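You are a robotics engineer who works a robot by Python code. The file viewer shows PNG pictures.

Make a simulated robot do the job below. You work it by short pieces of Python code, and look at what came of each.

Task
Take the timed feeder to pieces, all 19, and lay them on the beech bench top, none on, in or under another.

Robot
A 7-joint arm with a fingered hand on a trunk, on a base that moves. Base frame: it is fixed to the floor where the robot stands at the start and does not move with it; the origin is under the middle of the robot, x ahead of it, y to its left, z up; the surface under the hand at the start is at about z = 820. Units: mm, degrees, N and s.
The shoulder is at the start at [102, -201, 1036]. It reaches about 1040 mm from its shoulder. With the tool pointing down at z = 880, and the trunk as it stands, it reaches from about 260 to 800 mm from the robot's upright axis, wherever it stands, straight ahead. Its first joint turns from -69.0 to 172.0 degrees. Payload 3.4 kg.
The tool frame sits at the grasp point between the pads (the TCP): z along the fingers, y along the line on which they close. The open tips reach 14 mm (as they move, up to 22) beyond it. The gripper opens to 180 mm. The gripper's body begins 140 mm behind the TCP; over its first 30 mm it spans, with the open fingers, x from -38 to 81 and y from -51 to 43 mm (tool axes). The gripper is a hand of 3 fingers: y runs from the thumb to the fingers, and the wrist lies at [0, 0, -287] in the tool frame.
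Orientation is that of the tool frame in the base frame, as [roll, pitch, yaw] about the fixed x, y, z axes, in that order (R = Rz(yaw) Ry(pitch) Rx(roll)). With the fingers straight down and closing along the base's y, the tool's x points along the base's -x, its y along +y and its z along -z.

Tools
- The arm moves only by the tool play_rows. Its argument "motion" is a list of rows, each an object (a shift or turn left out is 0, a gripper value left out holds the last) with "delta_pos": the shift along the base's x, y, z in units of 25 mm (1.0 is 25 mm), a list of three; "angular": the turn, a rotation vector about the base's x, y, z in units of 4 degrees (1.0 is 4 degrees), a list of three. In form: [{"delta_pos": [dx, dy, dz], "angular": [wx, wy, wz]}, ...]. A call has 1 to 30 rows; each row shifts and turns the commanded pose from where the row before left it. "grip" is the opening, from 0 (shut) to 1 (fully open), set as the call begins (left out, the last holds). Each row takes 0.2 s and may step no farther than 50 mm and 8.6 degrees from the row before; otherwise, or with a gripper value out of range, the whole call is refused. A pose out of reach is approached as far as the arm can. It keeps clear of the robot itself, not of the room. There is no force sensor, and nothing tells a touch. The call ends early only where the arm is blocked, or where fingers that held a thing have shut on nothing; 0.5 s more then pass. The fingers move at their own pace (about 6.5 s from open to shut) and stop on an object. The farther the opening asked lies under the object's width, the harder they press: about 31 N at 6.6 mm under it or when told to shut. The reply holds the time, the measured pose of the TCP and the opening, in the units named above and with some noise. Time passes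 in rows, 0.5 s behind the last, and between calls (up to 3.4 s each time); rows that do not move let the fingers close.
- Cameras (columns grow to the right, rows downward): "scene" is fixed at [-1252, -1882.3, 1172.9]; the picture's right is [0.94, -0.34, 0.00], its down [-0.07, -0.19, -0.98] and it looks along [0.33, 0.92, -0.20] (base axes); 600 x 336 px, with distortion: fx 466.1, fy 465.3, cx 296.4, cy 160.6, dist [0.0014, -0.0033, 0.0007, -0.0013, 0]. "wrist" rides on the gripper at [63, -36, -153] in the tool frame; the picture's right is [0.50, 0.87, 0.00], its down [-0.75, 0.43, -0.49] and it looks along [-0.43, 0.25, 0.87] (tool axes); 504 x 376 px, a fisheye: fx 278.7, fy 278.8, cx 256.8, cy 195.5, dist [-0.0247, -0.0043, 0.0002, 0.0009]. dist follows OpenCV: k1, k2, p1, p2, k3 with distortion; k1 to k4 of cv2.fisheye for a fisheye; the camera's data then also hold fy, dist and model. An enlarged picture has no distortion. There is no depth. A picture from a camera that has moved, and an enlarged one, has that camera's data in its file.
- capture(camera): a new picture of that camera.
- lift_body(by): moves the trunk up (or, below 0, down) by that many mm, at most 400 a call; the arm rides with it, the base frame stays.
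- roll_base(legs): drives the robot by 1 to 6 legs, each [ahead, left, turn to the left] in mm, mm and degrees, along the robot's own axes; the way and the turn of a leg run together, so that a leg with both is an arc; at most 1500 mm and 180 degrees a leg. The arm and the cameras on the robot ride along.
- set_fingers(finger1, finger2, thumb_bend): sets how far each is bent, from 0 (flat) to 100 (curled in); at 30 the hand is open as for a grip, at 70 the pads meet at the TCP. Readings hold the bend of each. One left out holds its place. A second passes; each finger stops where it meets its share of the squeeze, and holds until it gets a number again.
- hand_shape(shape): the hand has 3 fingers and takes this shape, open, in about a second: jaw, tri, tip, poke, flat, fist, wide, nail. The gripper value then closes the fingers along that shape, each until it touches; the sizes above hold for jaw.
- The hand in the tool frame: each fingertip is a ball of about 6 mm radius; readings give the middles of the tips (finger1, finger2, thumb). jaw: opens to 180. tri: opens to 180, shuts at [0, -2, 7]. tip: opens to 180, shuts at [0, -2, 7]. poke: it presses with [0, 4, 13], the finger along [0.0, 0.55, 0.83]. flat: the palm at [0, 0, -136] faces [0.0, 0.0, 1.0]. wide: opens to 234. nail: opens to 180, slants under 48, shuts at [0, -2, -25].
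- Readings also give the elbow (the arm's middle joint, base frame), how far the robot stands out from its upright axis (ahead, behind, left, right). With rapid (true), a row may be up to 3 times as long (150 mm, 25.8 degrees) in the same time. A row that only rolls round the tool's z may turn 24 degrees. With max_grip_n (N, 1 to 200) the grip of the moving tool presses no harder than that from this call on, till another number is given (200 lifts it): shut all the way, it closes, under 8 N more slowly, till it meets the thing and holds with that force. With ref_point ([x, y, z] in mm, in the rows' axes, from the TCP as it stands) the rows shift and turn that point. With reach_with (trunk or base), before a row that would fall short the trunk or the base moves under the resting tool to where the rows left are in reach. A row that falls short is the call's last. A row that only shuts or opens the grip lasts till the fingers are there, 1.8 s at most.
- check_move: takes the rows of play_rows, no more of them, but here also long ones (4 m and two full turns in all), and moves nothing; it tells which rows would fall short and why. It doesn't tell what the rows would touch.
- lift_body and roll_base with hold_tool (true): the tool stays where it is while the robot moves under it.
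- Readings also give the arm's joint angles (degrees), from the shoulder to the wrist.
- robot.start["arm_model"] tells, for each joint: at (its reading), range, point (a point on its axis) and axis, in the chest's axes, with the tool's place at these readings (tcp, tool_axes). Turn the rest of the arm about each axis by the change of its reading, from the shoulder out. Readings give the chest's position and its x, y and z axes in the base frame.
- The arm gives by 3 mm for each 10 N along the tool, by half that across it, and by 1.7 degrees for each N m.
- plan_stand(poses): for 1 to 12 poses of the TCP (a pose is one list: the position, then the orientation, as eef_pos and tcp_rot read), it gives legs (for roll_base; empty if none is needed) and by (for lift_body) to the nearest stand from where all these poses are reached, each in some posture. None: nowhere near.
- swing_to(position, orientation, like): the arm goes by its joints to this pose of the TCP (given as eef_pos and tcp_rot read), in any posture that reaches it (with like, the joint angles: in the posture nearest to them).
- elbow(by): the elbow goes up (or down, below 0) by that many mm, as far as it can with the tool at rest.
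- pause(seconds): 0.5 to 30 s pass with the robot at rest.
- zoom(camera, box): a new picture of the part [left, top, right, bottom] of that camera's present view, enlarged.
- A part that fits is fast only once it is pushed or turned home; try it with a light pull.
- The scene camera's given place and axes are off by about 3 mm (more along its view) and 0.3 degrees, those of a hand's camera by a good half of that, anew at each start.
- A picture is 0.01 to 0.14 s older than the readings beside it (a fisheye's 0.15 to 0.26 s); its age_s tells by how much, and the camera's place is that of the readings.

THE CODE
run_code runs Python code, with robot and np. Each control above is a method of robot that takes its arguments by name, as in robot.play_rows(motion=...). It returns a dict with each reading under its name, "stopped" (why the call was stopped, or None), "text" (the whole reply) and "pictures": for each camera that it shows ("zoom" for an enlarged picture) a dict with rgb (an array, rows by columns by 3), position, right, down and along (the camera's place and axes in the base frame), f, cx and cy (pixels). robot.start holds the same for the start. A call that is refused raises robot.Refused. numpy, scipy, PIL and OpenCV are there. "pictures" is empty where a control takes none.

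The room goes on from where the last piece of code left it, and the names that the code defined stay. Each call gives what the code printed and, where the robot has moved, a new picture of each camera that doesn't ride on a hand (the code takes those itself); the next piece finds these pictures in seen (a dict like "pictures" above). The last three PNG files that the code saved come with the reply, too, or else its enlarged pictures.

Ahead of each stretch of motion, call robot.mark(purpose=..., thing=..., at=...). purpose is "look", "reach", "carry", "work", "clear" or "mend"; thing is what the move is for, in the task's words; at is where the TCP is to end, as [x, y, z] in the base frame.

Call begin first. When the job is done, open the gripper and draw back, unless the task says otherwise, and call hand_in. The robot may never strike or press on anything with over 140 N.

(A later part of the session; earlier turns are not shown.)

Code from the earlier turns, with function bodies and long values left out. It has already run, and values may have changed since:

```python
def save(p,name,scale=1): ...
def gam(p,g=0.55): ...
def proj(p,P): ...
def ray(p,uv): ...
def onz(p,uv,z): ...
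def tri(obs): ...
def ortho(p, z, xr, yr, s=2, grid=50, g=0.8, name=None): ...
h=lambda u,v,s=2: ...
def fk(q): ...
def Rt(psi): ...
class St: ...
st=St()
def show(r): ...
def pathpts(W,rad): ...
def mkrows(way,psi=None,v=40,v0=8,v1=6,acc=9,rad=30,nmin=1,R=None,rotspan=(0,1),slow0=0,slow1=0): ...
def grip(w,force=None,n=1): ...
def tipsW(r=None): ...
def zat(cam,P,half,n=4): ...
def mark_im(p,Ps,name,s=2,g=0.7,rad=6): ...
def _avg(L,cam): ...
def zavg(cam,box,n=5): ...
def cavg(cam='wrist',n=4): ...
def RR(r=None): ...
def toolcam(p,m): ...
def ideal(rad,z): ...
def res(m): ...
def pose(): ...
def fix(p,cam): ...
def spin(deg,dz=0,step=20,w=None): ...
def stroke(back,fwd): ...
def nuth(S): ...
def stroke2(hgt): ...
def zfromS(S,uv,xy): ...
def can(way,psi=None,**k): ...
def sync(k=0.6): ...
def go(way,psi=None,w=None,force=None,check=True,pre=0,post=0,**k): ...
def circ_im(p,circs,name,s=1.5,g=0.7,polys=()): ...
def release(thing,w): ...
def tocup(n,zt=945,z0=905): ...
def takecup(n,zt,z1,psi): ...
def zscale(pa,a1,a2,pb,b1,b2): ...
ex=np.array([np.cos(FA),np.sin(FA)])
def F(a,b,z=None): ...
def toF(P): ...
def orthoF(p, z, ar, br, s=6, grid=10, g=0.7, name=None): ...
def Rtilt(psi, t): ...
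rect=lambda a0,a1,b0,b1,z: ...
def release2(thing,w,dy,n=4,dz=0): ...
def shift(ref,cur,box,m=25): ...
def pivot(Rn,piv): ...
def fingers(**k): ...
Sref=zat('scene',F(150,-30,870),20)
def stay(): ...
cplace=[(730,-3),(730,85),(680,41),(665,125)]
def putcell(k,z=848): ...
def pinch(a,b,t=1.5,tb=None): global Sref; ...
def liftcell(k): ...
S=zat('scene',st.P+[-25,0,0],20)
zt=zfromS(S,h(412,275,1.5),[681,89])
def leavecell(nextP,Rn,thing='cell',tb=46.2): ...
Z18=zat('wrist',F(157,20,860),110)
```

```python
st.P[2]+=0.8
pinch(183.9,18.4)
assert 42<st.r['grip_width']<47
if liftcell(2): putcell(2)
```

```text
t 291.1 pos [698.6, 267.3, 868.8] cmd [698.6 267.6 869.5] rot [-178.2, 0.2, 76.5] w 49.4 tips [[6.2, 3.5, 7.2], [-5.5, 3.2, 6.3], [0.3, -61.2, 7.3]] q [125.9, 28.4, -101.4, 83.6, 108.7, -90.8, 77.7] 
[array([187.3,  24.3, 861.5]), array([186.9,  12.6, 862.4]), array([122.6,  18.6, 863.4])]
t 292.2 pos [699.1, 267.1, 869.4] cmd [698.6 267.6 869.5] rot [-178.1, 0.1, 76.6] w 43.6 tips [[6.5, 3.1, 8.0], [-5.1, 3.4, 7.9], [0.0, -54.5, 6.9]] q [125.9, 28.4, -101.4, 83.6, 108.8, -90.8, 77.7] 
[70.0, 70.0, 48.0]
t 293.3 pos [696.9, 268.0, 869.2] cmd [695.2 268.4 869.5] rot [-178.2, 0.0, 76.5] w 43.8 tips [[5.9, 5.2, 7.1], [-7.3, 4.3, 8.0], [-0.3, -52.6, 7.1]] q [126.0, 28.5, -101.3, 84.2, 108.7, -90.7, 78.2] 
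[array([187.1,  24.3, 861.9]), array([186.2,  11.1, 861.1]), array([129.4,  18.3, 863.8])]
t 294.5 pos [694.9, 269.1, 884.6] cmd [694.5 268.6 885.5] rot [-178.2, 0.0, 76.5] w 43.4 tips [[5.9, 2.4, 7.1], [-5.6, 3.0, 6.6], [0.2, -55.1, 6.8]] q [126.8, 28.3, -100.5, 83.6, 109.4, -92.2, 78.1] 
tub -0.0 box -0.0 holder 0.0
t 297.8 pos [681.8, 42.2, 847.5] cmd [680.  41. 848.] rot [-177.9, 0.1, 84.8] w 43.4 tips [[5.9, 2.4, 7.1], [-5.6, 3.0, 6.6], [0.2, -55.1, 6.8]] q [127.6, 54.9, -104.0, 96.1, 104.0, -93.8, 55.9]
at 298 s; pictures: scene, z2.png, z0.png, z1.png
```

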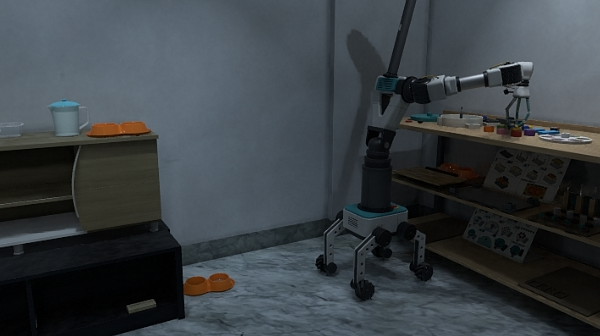

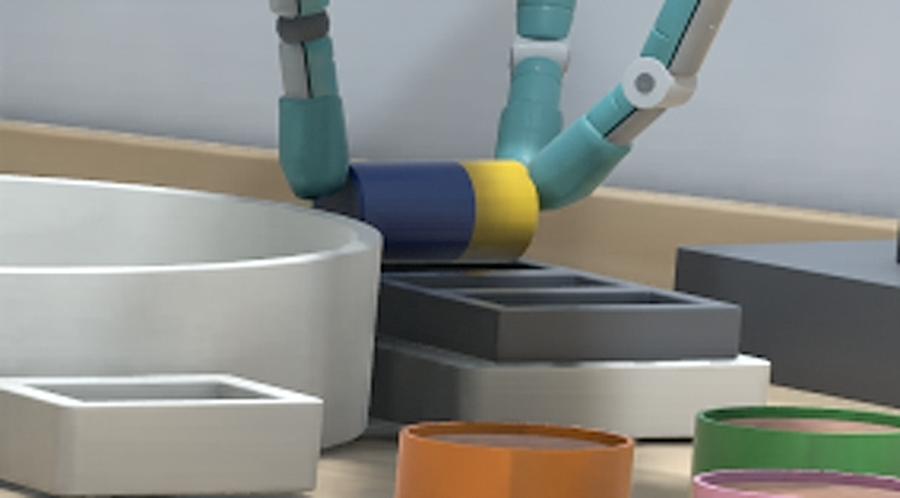

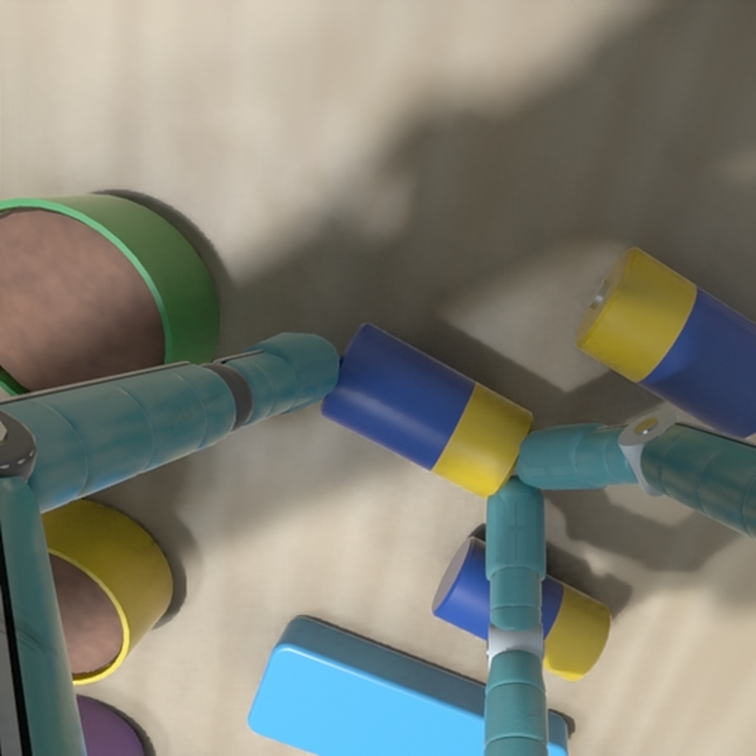

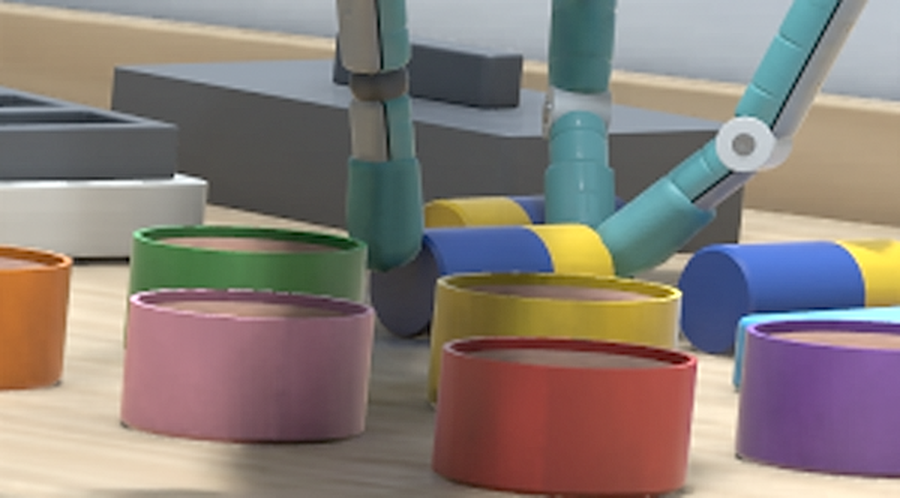

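```python
leavecell(F(185,54.5,888),Rtilt(-103.5,1.5))
Z18=zat('wrist',F(157,20,860),120); mark_im(Z18,[],'z0.png',1.5,0.55)
orthoF(Z18,855,(100,210),(-85,85),6,10,g=0.55,name='o0.png'); print([toF(t) for t in tipsW()],toF(pose()[0]))
```

```text
t 298.7 pos [679.4, 41.3, 846.5] cmd [680.  41. 848.] rot [-177.8, 0.1, 84.8] w 49.3 tips [[6.3, 3.8, 8.0], [-5.7, 3.0, 8.7], [-0.5, -60.3, 7.7]] q [127.5, 55.0, -104.0, 96.2, 104.0, -93.7, 55.9] 
[70.0, 70.0, 46.0]
t 302.2 pos [711.6, 302.7, 887.1] cmd [708.  302.5 888. ] rot [-178.1, 0.1, 76.6] w 49.0 tips [[6.3, 3.8, 8.0], [-5.7, 3.0, 8.7], [-0.5, -60.3, 7.7]] q [126.3, 22.1, -100.7, 75.5, 110.2, -92.7, 76.2] 
cam in F [ 154.3  115.9 1040.8]
[array([192. ,  61.8, 879. ]), array([191.2,  49.8, 878.3]), array([128. ,  55.1, 881.4])] [186.7  55.  887.5]
at 302 s; pictures: scene, z1.png, z0.png, o0.png
```

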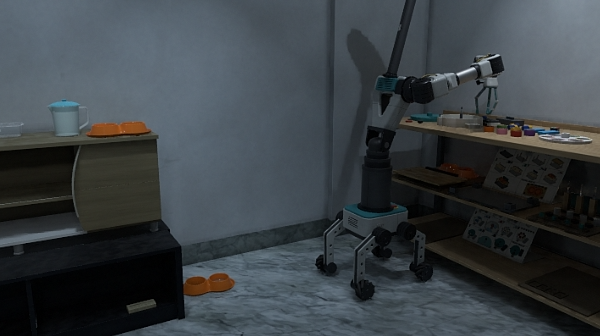

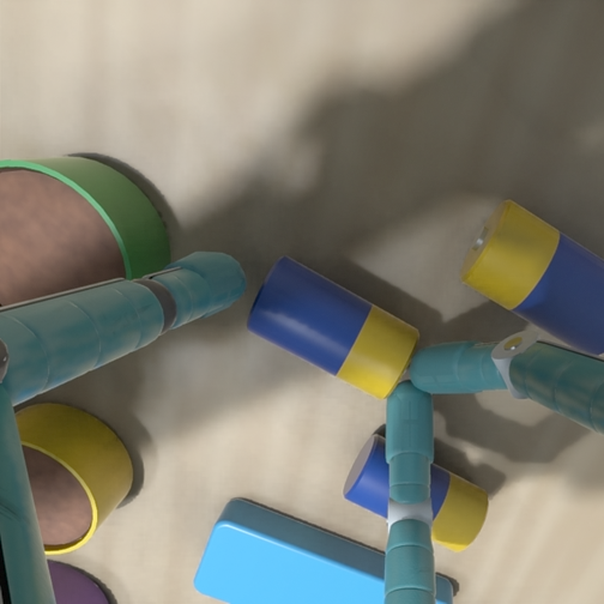

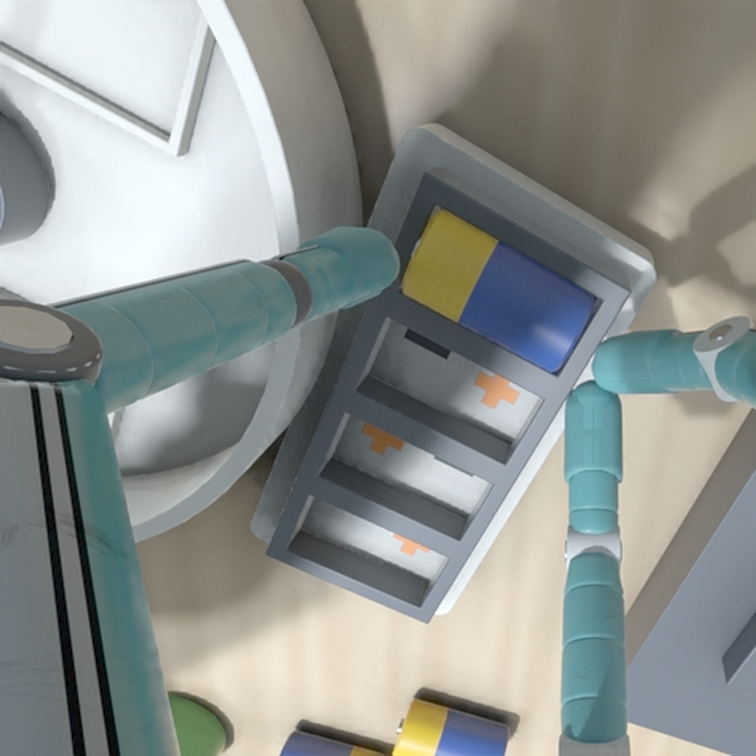

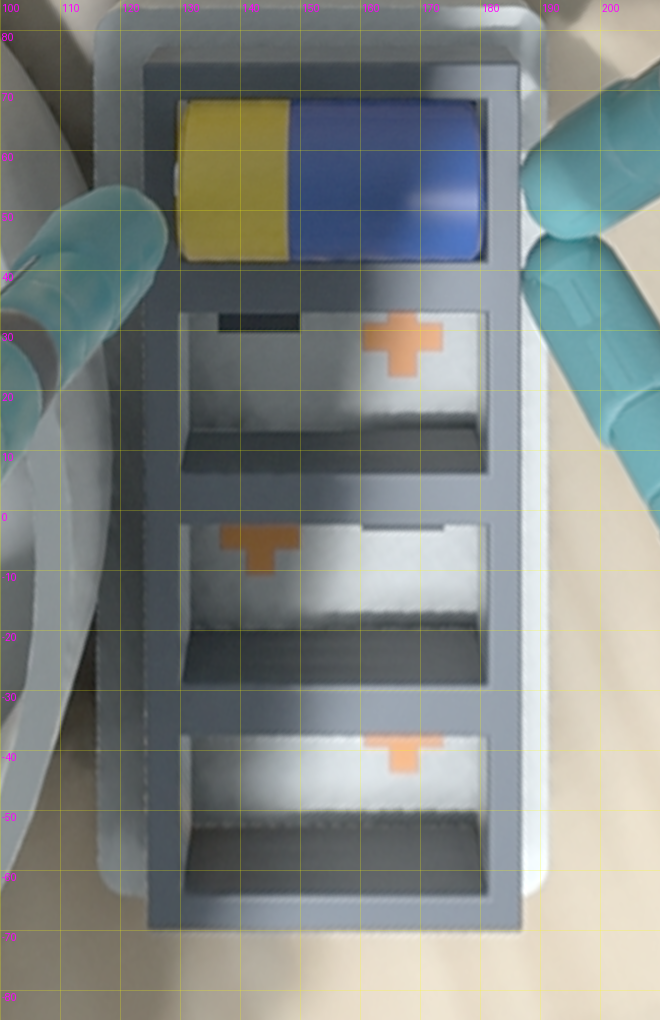

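```python
def pinch(a,b,t=1.5,d=2.0):
    global Sref
    go([F(a,b,882),F(a,b,869.5),F(a-d,b,869.3)],R=Rtilt(-103.5,t),v=5,v0=5,v1=2,rad=2)
    fingers(finger1=70,finger2=70,thumb_bend=53)
    Sref=zat('scene',F(150,-30,870),20); print([toF(t_) for t_ in tipsW()])
pinch(182.6,54.5)
assert 42<st.r['grip_width']<47
cplace[3]=(655,120)
if liftcell(3): putcell(3)
```

```text
t 303.8 pos [704.8, 303.8, 868.4] cmd [703.7 303.5 869.3] rot [-178.1, 0.1, 76.6] w 50.0 tips [[6.1, 4.1, 6.8], [-5.8, 4.1, 6.6], [-0.5, -60.3, 7.7]] q [125.0, 23.0, -101.0, 78.3, 109.1, -90.9, 77.7] 
t 304.7 pos [705.2, 303.2, 868.9] cmd [703.7 303.5 869.3] rot [-178.2, 0.1, 76.6] w 43.5 tips [[5.6, 3.1, 8.1], [-6.0, 4.4, 7.6], [-0.6, -54.1, 7.9]] q [125.1, 23.0, -101.0, 78.3, 109.1, -90.9, 77.8] 
[70.0, 70.0, 49.0]
[array([185. ,  60.1, 860.7]), array([186.3,  48.5, 861.2]), array([127.8,  54. , 862.7])]
t 306.0 pos [704.2, 304.2, 883.5] cmd [703.  303.7 885.3] rot [-178.1, 0.1, 76.6] w 43.5 tips [[5.6, 3.1, 8.1], [-6.1, 4.3, 9.1], [-0.6, -54.1, 7.9]] q [125.9, 22.8, -100.1, 77.5, 109.7, -92.5, 77.6] 
tub -0.0 box -0.0 holder 0.0
t 309.2 pos [655.2, 121.3, 848.1] cmd [655. 120. 848.] rot [-177.4, 0.2, 84.9] w 43.5 tips [[5.1, 2.6, 8.8], [-6.1, 3.0, 9.4], [-0.2, -54.6, 8.2]] q [127.0, 49.6, -102.7, 101.3, 105.8, -92.1, 66.1]
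at 309 s; pictures: scene, z2.png, z0.png, z1.png
```

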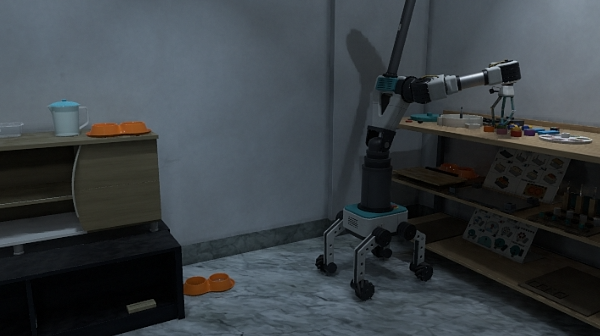

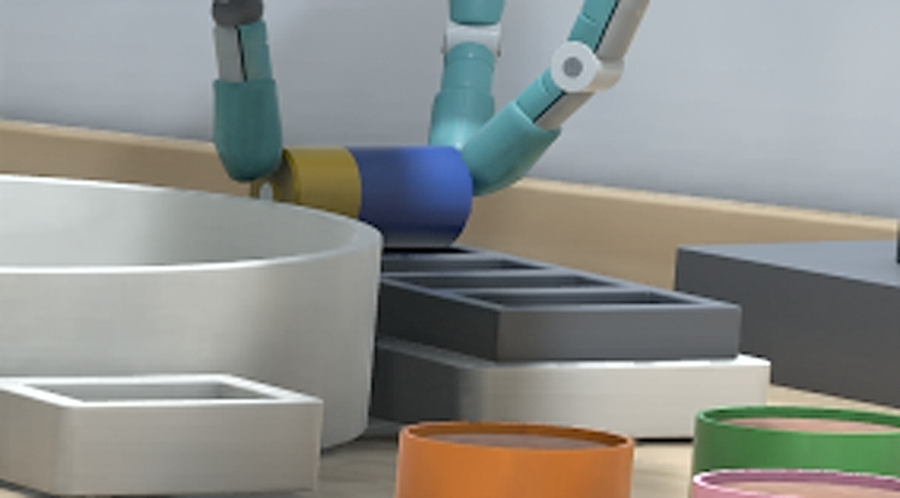

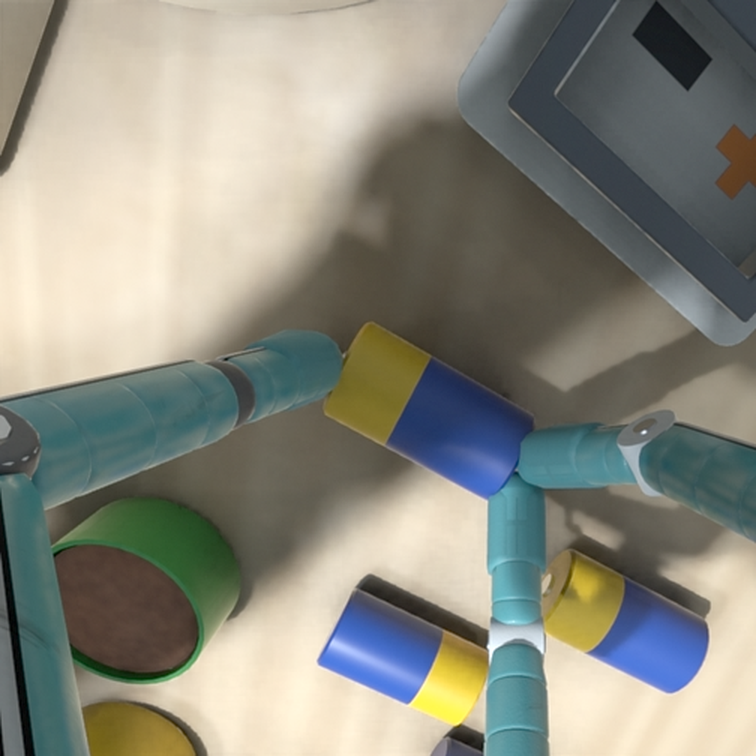

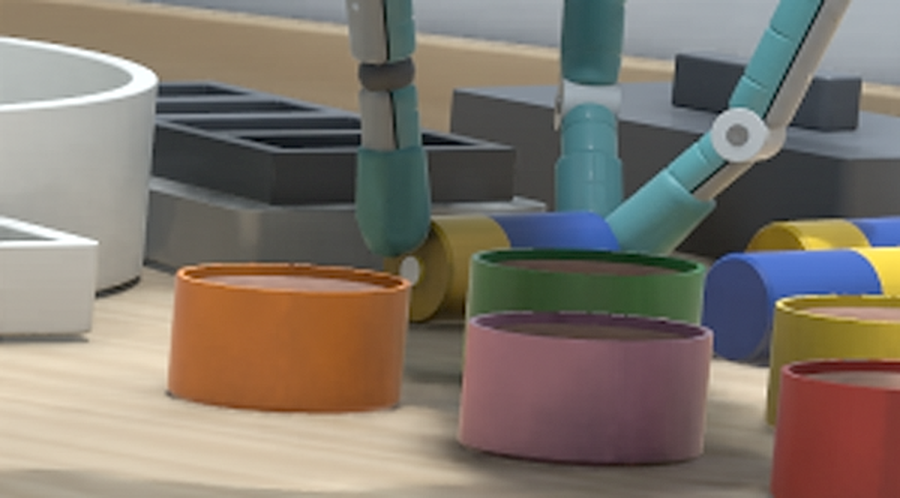

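```python
robot.mark(purpose='clear',thing='cell of the timed feeder',at=[float(x) for x in st.P])
fingers(thumb_bend=45)
z=zavg('scene',[472,206,512,224],12); save(gam(z,0.8),'z0.png',2.5)
a=gam(z,0.9)['rgb']; print(a.shape)
Z=zat('wrist',F(150,-62,850),60,6); mark_im(Z,[],'z1.png',2,0.6)
save({'rgb':a[100:230,120:480]},'z2.png',4.5)
```

```text
t 310.2 pos [655.8, 121.7, 846.5] cmd [655. 120. 848.] rot [-177.5, 0.2, 85.0] w 48.0 tips [[4.4, -0.3, 7.4], [-7.0, -0.2, 9.4], [0.9, -63.2, 8.0]] q [126.9, 49.7, -102.8, 101.7, 105.4, -91.9, 66.4] 
[70.0, 70.0, 45.0]
(332, 600, 3)
at 310 s; pictures: scene, z0.png, z1.png, z2.png
```

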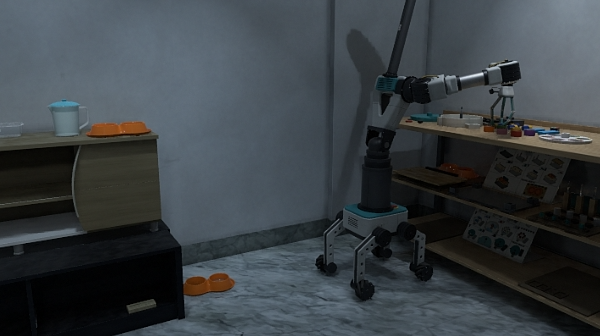

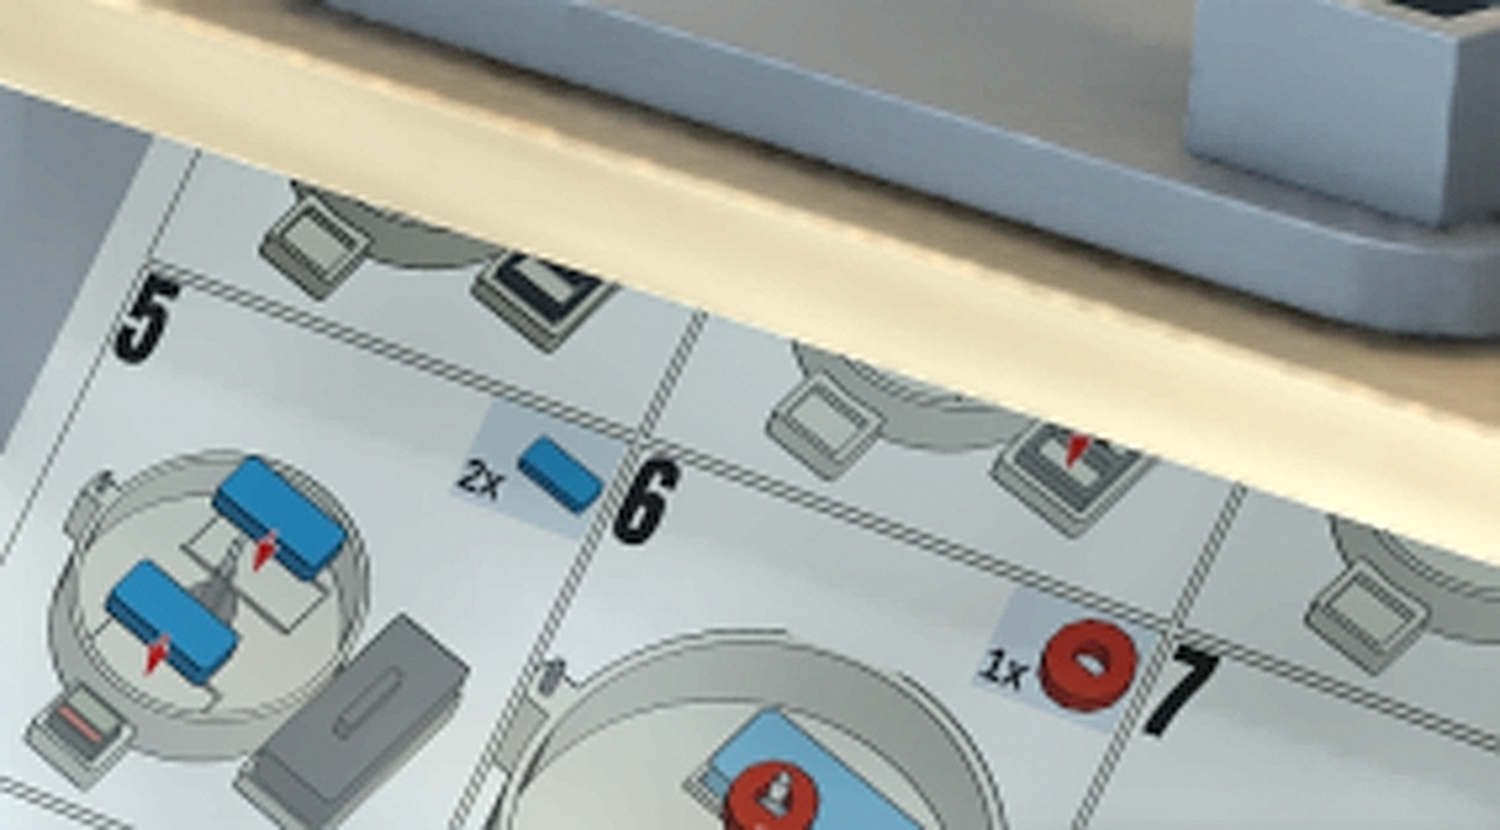

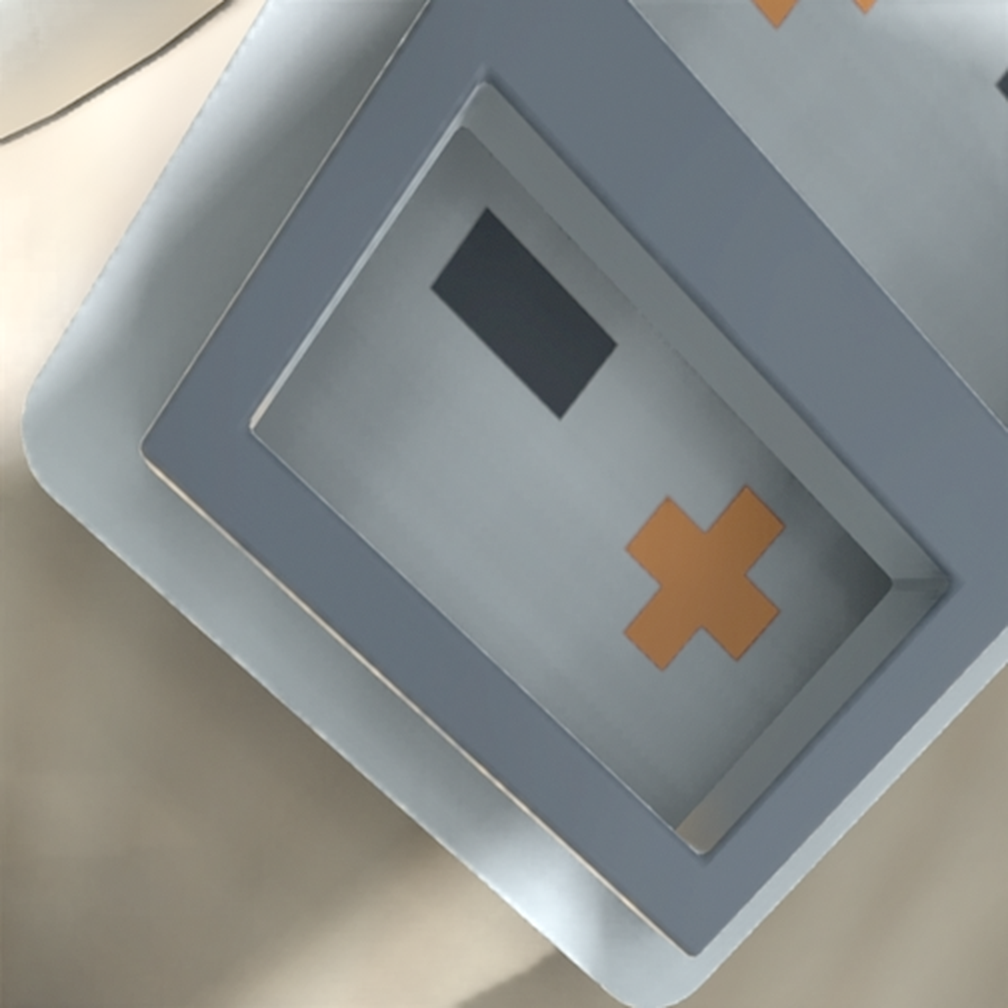

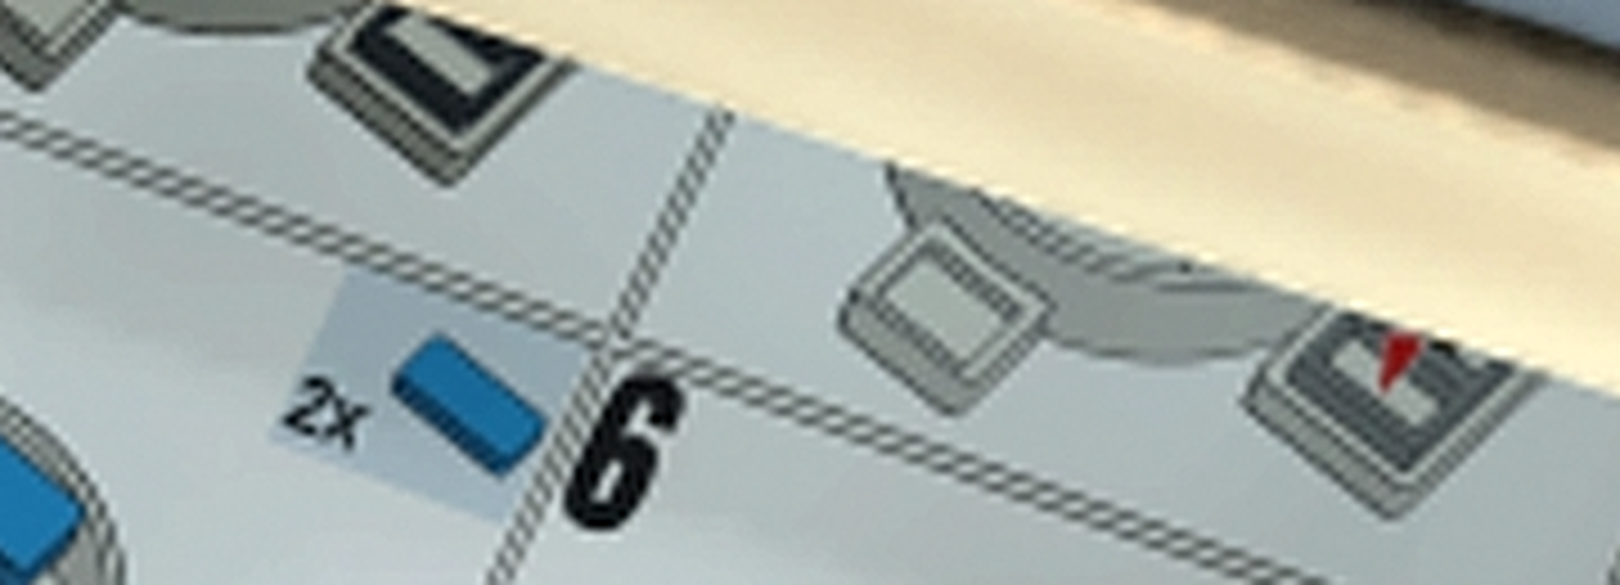

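```python
Z=zat('wrist',st.P+[-25,0,-15],80); mark_im(Z,[],'z1.png',1.5)
S=zat('scene',st.P+[-25,0,0],16); mark_im(S,[],'z0.png',1.5)
print(can([[*st.P[:2],960],[600,110,1020]],R=Rt(-95)))
```

```text
every row is in reach
fingertips at the last pose, as now bent (base frame): [[601.0, 115.0, 1012.0], [600.0, 103.0, 1010.0], [538.0, 116.0, 1011.0]]
at 310 s; pictures: scene, z1.png, z0.png
```

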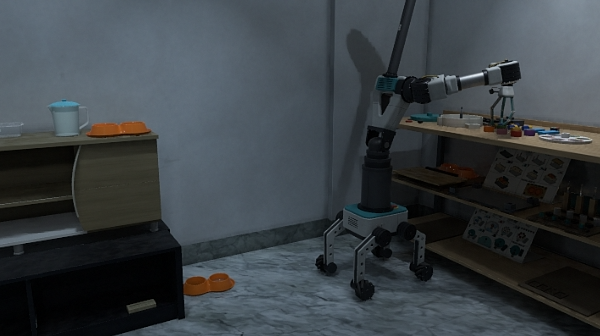

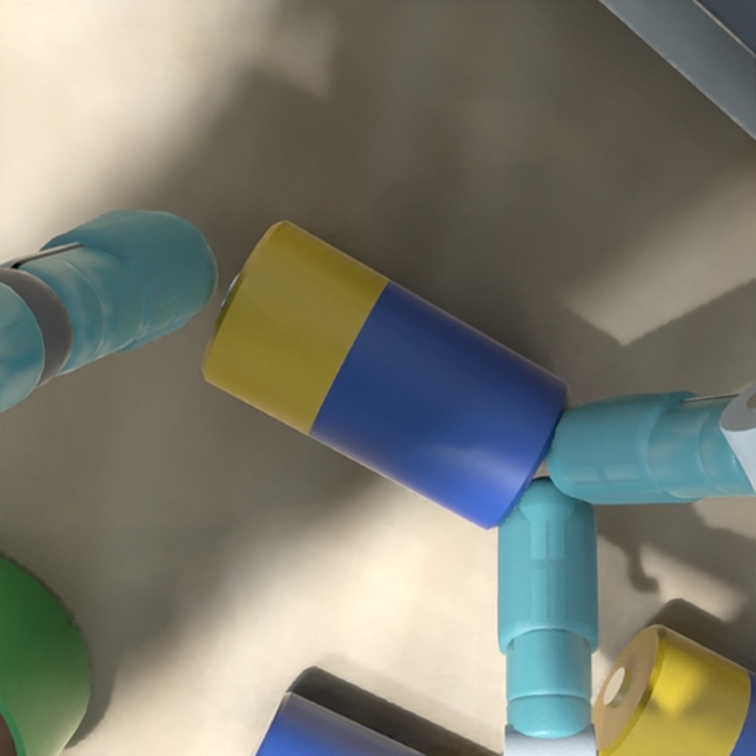

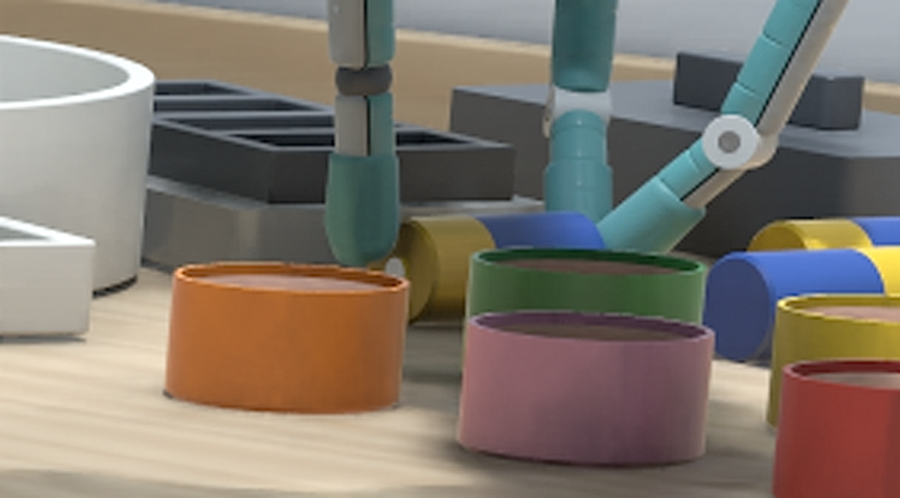

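```python
robot.mark(purpose='clear',thing='pieces of the timed feeder',at=[590,140,1050])
P=st.P+st.R.apply([0,1.3,0])*[1,1,0]
go([P+[0,0,0.3],P+[0,0,35]],rad=1,v0=2,slow0=2,acc=7,v1=18,check=False)
go([[*st.P[:2],950],[590,140,1050]],R=Rt(-95),w=180,force=200,v0=18,v=18,rad=50,nmin=22,post=1)
if st.r['grip_width']<175: grip(180)
WF=cavg(); mark_im(WF,[],'z0.png',2)
ortho(WF,832,(200,950),(-480,760),1.2,100,name='o0.png')
S=zavg('scene',[385,85,600,175]); save(gam(S,0.7),'z1.png',2.5)
```

```text
t 311.6 pos [658.0, 119.6, 881.6] cmd [656.3 119.9 883. ] rot [-177.6, 0.2, 84.9] w 48.3 tips [[4.4, -0.3, 7.4], [-7.0, -0.2, 9.4], [0.9, -63.2, 8.0]] q [130.1, 48.8, -102.1, 99.5, 108.0, -94.8, 65.5] 
t 316.3 pos [591.5, 139.2, 1046.6] cmd [ 590.  140. 1050.] rot [-179.8, 0.1, 85.1] w 180.0 tips [[84.3, 48.5, 7.1], [-83.9, 49.3, 7.0], [1.0, -95.5, 6.8]] q [144.7, 46.2, -95.3, 99.6, 120.7, -107.7, 72.6]
at 316 s; pictures: scene, z0.png, o0.png, z1.png
```

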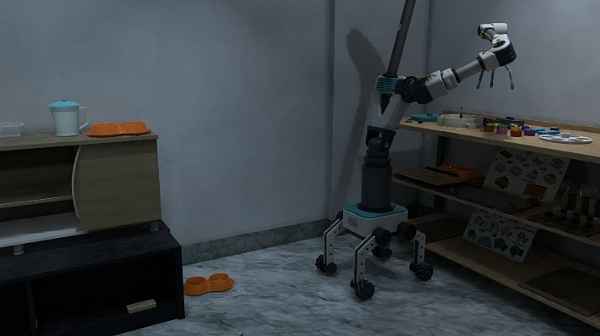

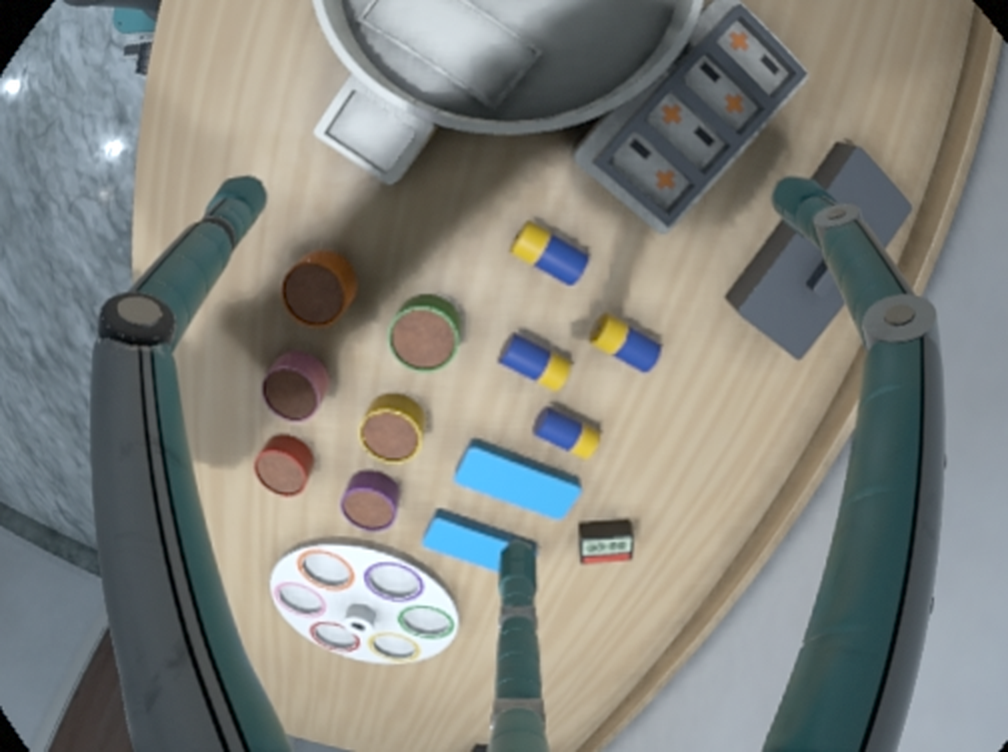

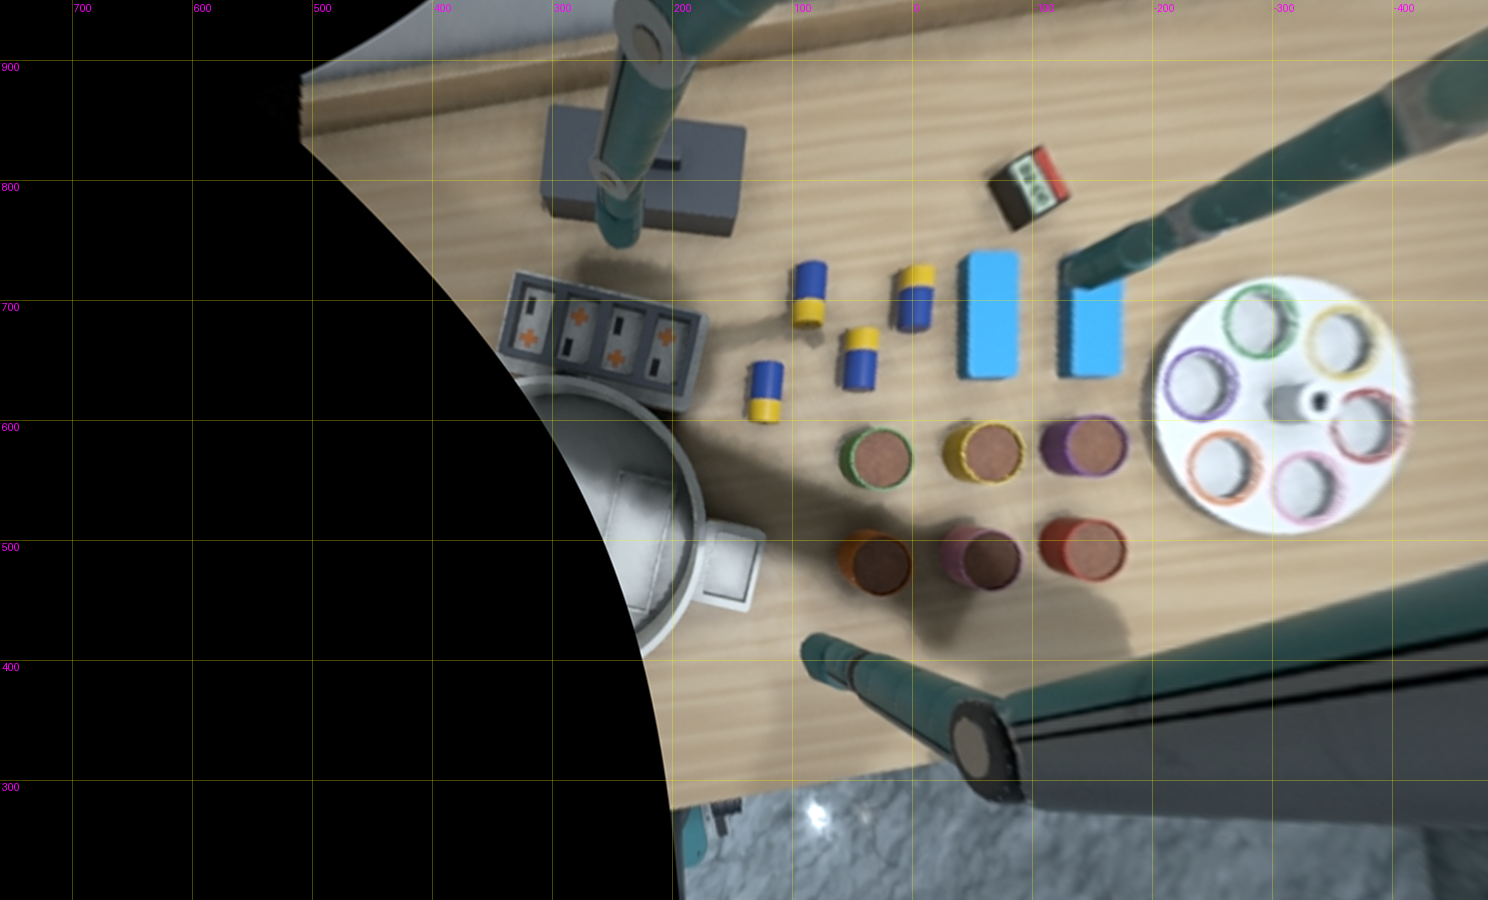

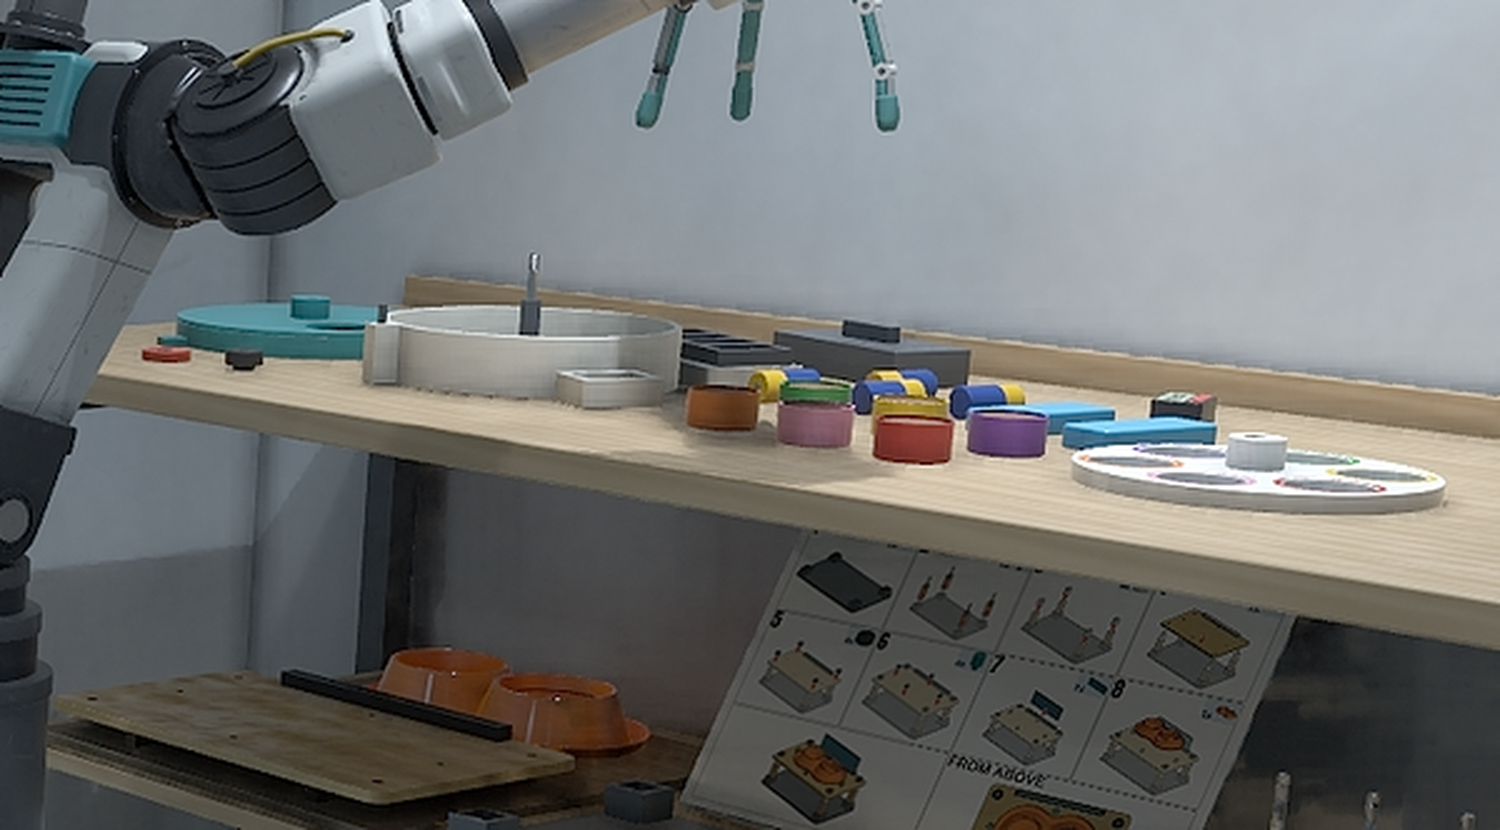

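Request:
hand_in()

```text
Handed in.
```

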